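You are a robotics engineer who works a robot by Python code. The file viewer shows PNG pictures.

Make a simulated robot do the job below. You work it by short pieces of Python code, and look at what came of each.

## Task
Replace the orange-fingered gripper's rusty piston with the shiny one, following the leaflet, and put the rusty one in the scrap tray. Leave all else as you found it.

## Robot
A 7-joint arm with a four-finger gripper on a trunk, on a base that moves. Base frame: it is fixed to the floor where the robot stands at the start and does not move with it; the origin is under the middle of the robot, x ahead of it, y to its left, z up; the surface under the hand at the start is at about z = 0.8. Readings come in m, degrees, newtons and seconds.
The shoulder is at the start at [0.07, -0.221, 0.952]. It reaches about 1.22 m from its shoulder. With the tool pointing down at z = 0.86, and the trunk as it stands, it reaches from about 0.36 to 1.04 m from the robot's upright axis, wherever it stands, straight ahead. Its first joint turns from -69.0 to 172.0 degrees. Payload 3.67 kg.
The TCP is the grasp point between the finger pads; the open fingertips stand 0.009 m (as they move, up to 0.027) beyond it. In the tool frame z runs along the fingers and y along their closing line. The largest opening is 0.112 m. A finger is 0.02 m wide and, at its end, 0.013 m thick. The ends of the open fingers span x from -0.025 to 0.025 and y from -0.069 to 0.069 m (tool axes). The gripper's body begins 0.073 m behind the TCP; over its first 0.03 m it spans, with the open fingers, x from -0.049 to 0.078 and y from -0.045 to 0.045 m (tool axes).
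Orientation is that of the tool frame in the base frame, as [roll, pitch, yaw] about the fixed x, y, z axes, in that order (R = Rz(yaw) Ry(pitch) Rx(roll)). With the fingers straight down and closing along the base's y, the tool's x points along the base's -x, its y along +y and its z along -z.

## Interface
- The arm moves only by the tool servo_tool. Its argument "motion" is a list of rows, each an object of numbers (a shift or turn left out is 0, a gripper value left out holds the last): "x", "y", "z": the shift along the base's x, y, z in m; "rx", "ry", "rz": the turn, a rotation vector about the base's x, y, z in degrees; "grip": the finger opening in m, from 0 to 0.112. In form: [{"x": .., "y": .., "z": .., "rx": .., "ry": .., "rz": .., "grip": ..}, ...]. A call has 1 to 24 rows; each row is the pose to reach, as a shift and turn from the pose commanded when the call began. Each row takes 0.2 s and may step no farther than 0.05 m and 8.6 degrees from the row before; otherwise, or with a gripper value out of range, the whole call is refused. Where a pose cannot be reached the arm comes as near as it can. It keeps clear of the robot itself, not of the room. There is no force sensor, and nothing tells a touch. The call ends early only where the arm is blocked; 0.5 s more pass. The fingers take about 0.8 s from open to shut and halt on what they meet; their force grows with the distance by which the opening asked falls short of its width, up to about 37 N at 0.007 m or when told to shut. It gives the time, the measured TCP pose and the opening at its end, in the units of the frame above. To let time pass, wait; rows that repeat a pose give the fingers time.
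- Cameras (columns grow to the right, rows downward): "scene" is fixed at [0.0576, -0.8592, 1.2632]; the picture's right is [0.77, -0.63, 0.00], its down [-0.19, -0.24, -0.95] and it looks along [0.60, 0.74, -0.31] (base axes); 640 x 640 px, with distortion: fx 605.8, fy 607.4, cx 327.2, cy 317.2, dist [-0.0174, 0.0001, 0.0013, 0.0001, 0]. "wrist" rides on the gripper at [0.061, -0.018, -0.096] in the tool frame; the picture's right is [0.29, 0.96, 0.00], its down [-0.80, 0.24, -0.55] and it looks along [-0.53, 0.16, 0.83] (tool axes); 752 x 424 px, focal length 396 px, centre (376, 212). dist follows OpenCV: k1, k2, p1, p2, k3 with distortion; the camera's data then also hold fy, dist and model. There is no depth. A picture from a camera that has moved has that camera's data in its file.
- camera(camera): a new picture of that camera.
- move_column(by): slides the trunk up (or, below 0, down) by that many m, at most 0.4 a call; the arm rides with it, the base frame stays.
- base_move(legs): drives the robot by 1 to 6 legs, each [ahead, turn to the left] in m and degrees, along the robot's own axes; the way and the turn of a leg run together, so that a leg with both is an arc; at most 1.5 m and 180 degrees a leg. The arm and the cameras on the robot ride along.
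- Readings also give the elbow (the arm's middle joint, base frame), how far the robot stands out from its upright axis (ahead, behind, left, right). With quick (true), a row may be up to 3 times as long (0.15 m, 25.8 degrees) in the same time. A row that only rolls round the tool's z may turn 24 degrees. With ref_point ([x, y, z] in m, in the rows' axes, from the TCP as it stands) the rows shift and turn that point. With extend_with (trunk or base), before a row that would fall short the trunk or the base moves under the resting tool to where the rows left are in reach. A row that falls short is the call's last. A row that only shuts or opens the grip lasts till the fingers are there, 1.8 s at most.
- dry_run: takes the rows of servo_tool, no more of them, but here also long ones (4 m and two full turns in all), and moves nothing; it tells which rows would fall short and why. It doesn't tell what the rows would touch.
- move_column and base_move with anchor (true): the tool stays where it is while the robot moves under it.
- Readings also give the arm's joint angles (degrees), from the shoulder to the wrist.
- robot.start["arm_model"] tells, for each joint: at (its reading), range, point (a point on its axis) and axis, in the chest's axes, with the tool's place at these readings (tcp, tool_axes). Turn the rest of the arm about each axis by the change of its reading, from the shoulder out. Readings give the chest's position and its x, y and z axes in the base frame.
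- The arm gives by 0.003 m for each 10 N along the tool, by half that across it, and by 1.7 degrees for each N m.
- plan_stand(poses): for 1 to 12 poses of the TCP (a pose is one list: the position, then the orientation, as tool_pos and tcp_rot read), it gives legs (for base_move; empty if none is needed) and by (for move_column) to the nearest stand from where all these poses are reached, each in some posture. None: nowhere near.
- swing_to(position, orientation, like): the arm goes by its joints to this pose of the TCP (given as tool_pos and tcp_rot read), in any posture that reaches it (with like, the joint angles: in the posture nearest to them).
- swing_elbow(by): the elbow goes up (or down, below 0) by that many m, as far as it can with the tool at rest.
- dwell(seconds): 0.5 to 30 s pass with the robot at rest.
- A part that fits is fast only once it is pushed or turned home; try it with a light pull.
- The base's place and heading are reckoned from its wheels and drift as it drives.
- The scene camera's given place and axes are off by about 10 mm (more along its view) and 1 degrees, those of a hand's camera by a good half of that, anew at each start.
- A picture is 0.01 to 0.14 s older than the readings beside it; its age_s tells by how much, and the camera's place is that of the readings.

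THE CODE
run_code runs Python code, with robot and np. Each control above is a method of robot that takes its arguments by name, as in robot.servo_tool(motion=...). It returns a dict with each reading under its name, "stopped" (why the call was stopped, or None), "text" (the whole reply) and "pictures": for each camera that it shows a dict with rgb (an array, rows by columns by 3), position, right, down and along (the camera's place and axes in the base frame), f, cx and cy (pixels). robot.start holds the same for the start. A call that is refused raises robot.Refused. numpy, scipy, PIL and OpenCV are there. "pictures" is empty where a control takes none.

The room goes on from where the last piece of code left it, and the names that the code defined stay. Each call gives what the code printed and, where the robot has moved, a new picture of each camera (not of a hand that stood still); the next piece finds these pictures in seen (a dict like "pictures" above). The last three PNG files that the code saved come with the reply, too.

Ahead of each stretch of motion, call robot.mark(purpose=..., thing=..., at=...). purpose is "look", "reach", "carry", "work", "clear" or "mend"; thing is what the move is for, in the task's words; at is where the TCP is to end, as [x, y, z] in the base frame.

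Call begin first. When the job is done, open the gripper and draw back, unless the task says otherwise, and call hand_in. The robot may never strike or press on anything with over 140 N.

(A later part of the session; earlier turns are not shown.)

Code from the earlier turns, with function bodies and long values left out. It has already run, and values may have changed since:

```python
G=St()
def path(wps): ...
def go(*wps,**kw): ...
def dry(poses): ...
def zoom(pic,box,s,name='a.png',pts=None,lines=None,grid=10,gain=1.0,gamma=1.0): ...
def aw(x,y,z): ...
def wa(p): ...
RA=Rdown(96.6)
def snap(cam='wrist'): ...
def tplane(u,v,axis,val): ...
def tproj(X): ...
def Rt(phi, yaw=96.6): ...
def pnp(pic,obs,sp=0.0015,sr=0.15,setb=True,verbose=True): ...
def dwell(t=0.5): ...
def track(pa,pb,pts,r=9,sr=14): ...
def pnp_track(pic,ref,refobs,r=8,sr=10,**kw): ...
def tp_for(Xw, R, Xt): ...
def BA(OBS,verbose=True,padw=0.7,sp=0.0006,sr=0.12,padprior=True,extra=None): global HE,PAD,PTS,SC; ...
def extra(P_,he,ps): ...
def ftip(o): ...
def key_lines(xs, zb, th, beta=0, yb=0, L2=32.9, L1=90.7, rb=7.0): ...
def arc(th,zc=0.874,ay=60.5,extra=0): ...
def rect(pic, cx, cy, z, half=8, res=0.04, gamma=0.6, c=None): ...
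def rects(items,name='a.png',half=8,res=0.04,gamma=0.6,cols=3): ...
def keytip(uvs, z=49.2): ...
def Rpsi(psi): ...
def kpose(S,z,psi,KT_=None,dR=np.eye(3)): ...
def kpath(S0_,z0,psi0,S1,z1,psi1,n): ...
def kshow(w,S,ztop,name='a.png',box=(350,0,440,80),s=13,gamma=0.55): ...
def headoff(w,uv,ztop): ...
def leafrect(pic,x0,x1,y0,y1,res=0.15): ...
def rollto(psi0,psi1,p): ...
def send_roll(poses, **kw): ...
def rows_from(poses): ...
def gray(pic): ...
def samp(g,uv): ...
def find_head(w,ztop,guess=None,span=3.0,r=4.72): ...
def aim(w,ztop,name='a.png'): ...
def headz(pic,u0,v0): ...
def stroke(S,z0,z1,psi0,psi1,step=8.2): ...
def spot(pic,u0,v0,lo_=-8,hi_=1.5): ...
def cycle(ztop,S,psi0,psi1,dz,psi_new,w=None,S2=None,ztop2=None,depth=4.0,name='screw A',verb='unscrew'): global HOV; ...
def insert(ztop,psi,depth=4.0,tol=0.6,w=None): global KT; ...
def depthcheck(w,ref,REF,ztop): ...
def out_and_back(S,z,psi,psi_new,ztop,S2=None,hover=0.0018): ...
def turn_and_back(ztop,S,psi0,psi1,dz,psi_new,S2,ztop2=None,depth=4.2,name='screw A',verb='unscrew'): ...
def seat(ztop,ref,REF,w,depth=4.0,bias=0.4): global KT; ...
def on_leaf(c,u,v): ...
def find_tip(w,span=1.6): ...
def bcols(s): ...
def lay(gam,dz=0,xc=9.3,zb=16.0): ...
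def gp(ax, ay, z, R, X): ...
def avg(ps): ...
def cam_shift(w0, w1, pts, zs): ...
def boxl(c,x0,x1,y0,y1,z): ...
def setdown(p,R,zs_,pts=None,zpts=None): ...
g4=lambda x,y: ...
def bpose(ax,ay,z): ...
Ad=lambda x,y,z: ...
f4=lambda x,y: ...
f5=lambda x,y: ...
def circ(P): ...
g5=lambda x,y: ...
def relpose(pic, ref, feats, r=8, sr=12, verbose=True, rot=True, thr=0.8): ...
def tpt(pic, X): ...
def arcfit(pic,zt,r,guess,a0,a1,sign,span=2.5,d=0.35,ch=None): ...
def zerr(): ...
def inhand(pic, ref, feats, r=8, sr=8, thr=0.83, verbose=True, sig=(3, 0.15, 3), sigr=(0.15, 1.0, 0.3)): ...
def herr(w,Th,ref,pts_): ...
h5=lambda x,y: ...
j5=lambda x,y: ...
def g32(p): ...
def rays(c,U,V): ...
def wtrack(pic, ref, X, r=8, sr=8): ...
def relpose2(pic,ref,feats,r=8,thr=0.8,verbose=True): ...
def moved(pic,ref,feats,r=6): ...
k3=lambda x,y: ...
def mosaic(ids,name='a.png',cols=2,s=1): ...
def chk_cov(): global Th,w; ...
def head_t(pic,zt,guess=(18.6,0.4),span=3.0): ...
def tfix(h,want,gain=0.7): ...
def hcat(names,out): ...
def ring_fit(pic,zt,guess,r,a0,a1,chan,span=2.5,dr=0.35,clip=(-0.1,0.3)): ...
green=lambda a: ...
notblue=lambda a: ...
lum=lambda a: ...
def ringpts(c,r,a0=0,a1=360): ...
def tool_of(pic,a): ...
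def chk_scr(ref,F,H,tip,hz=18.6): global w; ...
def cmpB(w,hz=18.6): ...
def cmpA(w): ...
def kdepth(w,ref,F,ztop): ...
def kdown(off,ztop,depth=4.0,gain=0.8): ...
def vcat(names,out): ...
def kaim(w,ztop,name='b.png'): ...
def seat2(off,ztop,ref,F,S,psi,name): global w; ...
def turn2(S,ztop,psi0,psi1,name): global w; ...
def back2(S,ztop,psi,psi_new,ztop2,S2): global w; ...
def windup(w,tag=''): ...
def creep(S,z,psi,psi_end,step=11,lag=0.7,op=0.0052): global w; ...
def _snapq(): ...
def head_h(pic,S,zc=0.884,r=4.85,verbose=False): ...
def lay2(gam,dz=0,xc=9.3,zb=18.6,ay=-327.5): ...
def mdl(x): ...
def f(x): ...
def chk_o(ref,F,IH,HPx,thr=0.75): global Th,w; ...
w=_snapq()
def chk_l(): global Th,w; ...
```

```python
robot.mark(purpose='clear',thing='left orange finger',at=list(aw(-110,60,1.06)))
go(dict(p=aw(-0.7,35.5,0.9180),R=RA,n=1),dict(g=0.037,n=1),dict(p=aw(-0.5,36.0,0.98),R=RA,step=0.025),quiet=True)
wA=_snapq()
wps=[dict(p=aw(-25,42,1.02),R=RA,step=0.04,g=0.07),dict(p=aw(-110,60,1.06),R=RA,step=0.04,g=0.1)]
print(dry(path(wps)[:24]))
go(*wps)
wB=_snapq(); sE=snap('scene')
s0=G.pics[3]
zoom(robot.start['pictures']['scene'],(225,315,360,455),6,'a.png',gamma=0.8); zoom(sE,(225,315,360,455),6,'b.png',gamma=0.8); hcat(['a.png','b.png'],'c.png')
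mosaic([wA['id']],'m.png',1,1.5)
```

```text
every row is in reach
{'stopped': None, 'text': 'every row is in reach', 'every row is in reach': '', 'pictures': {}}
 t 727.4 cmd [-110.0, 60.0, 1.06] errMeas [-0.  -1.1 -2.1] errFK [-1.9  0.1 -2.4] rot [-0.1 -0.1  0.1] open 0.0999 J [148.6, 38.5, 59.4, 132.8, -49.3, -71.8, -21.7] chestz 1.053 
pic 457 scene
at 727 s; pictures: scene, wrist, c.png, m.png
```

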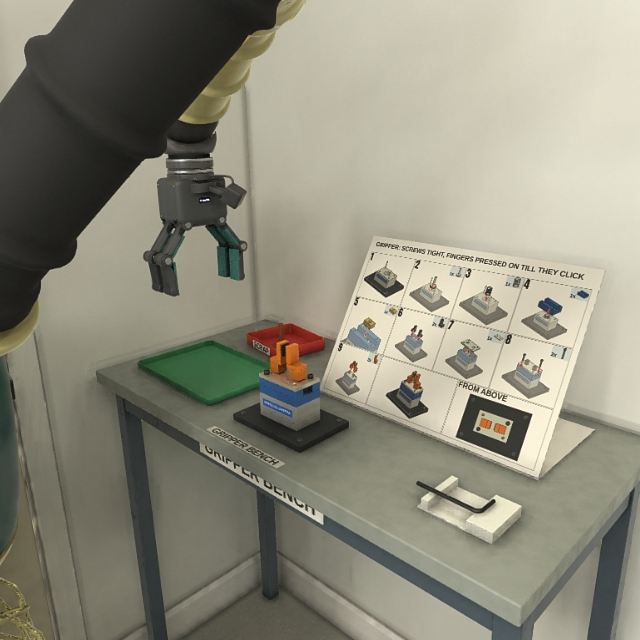

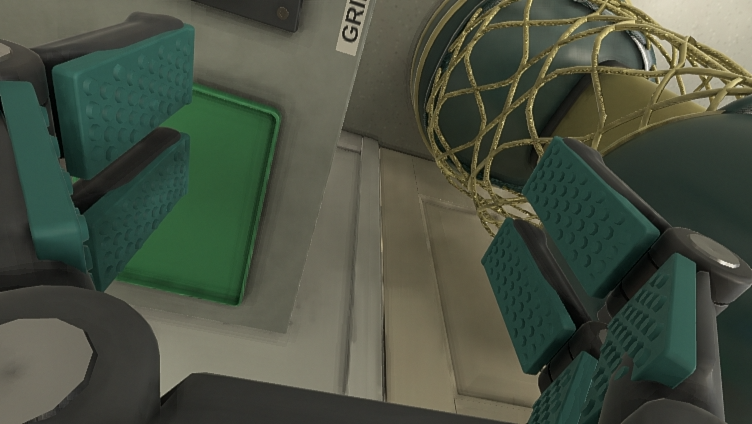

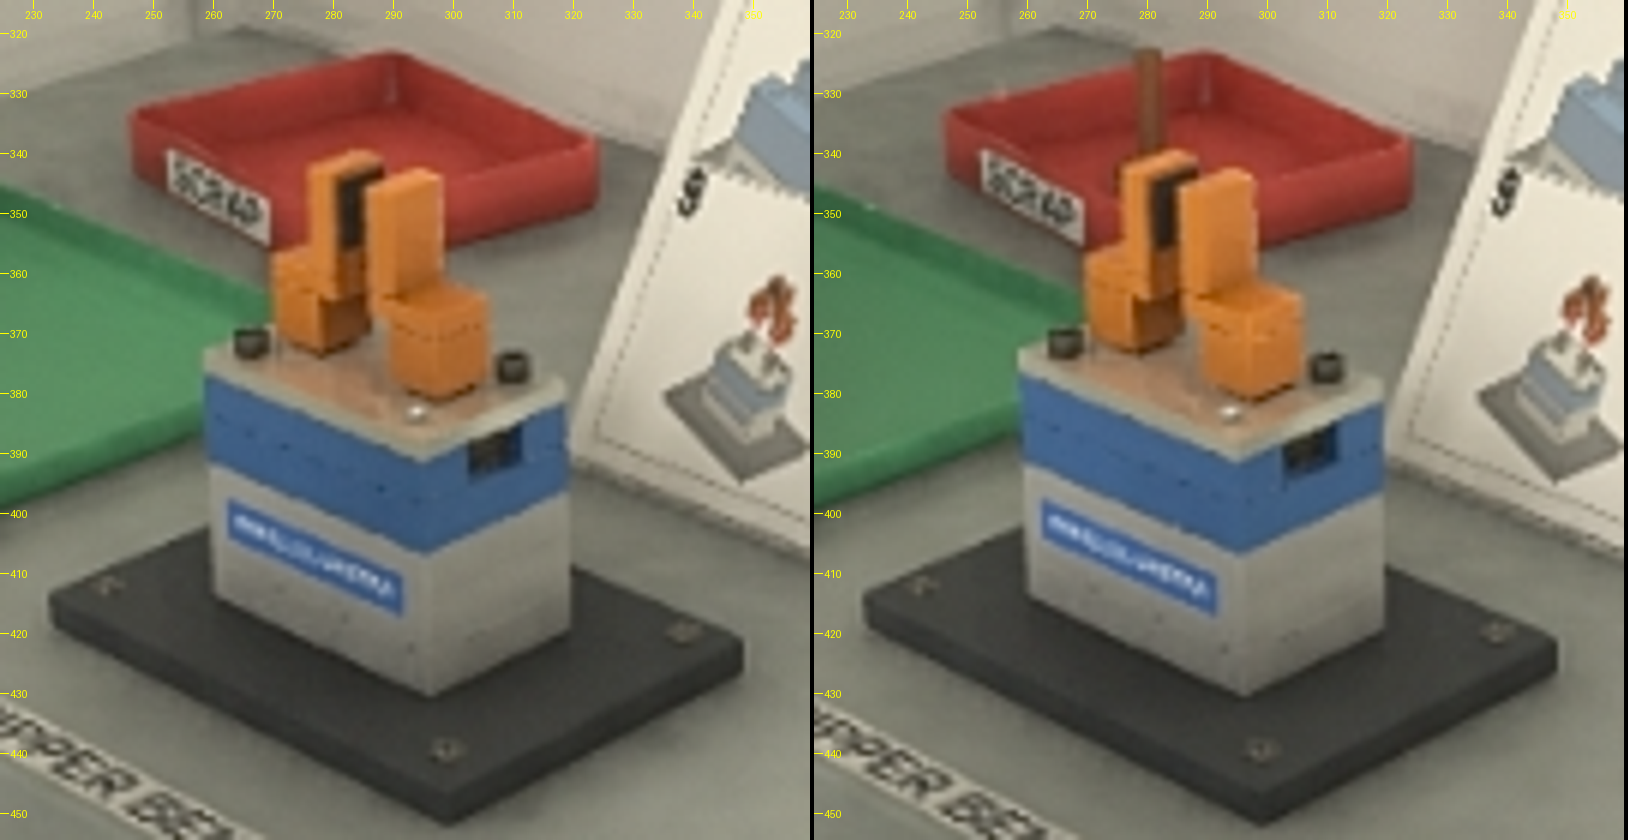

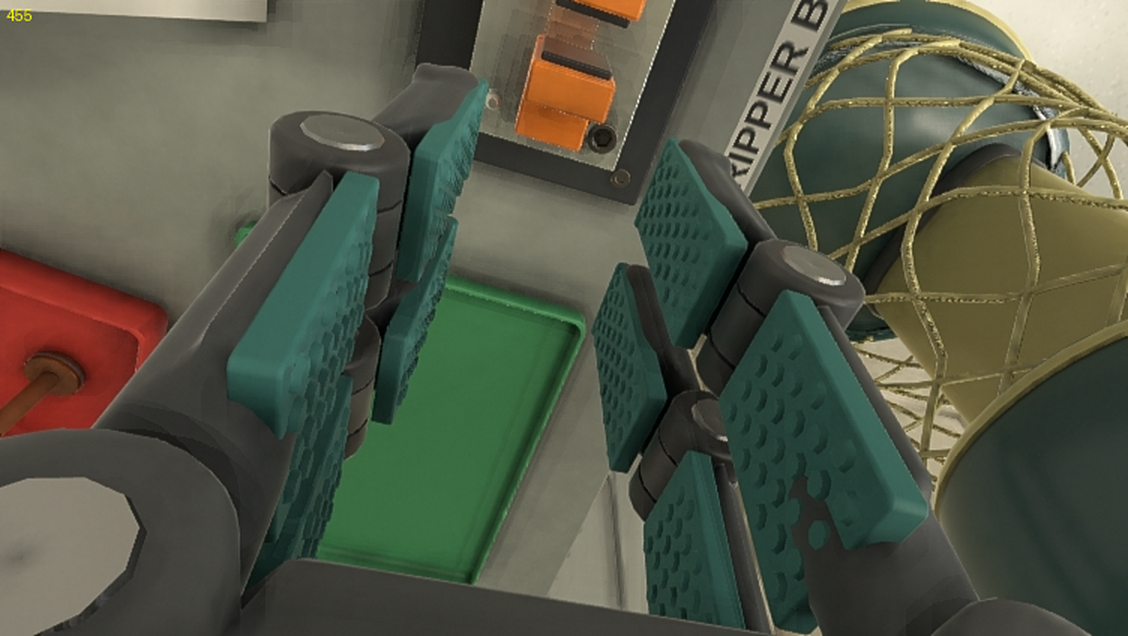

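```python
S0=robot.start['pictures']['scene']
pts=[(274,358),(277,371),(284,352),(293,346),(298,380),(266,372),(310,376),(295,392),(142,363),(208,402),(322,340),(419,484),(493,500),(490,538),(540,472),(375,240),(600,272)]
t=track(S0,sE,pts,4,12)
for p_,q in zip(pts,t): print(p_,(q[:2]-p_).round(2),round(q[2],2))
zoom(S0,(90,225,640,570),1.7,'a.png',grid=0); zoom(sE,(90,225,640,570),1.7,'b.png',grid=0); vcat(['a.png','b.png'],'c.png')
```

```text
(274, 358) [ 0.18 -0.08] 0.98
(277, 371) [-0.06 -0.08] 0.97
(284, 352) [-0.12  0.23] 0.99
(293, 346) [-0.02 -0.04] 0.95
(298, 380) [-0.06  0.03] 0.97
(266, 372) [-0.03  0.05] 0.97
(310, 376) [ 0.02 -0.  ] 0.98
(295, 392) [-0.02 -0.11] 0.98
(142, 363) [ 0.08 -0.05] 0.99
(208, 402) [0.01 0.04] 0.99
(322, 340) [ 0.06 -0.04] 1.0
(419, 484) [-3.35 11.01] 0.61
(493, 500) [ 0.59 12.  ] 0.92
(490, 538) [ 0.03 -0.02] 0.99
(540, 472) [-0.02 -0.11] 1.0
(375, 240) [-0.04  0.03] 1.0
(600, 272) [0.3  0.17] 0.87
at 727 s; pictures: c.png
```

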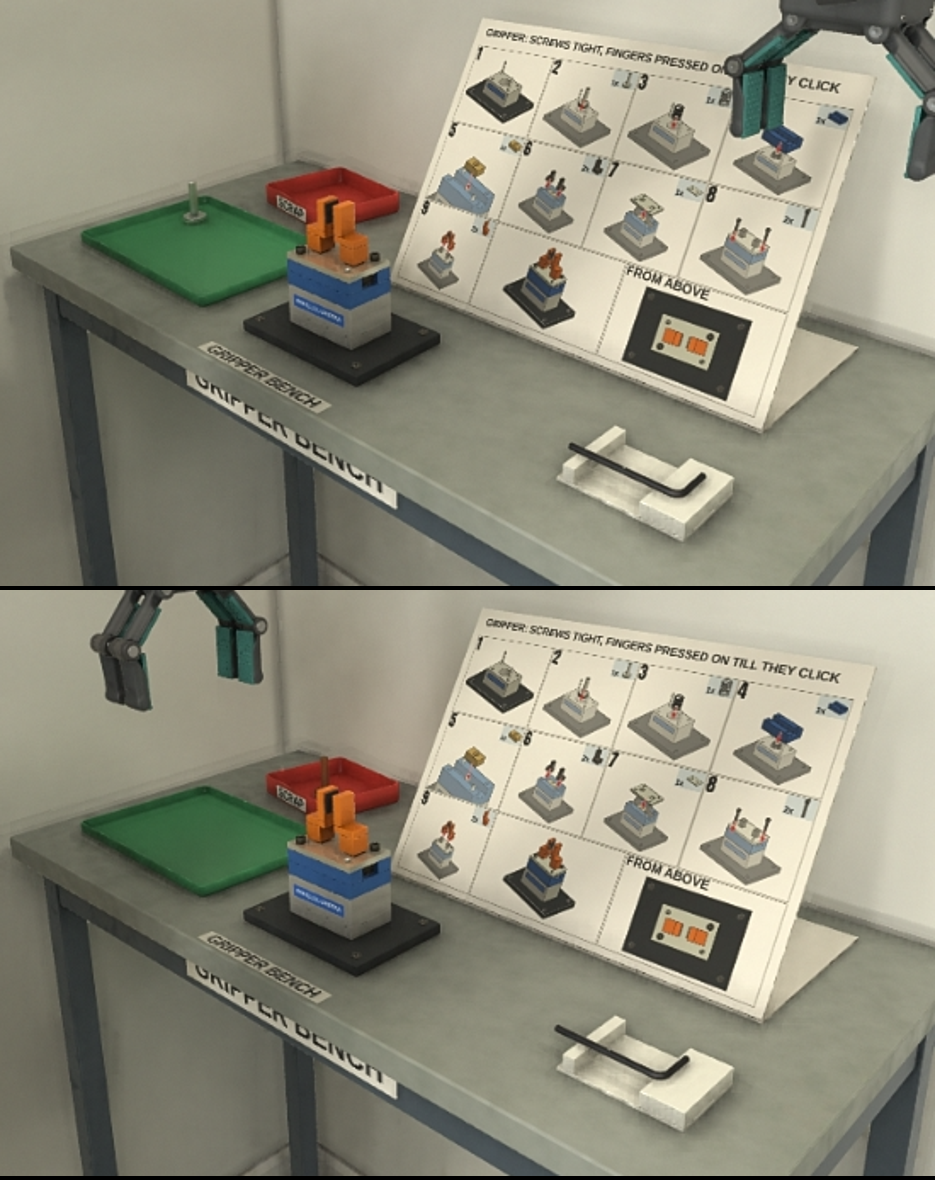

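Request:
hand_in()

```text
Handed in.
```

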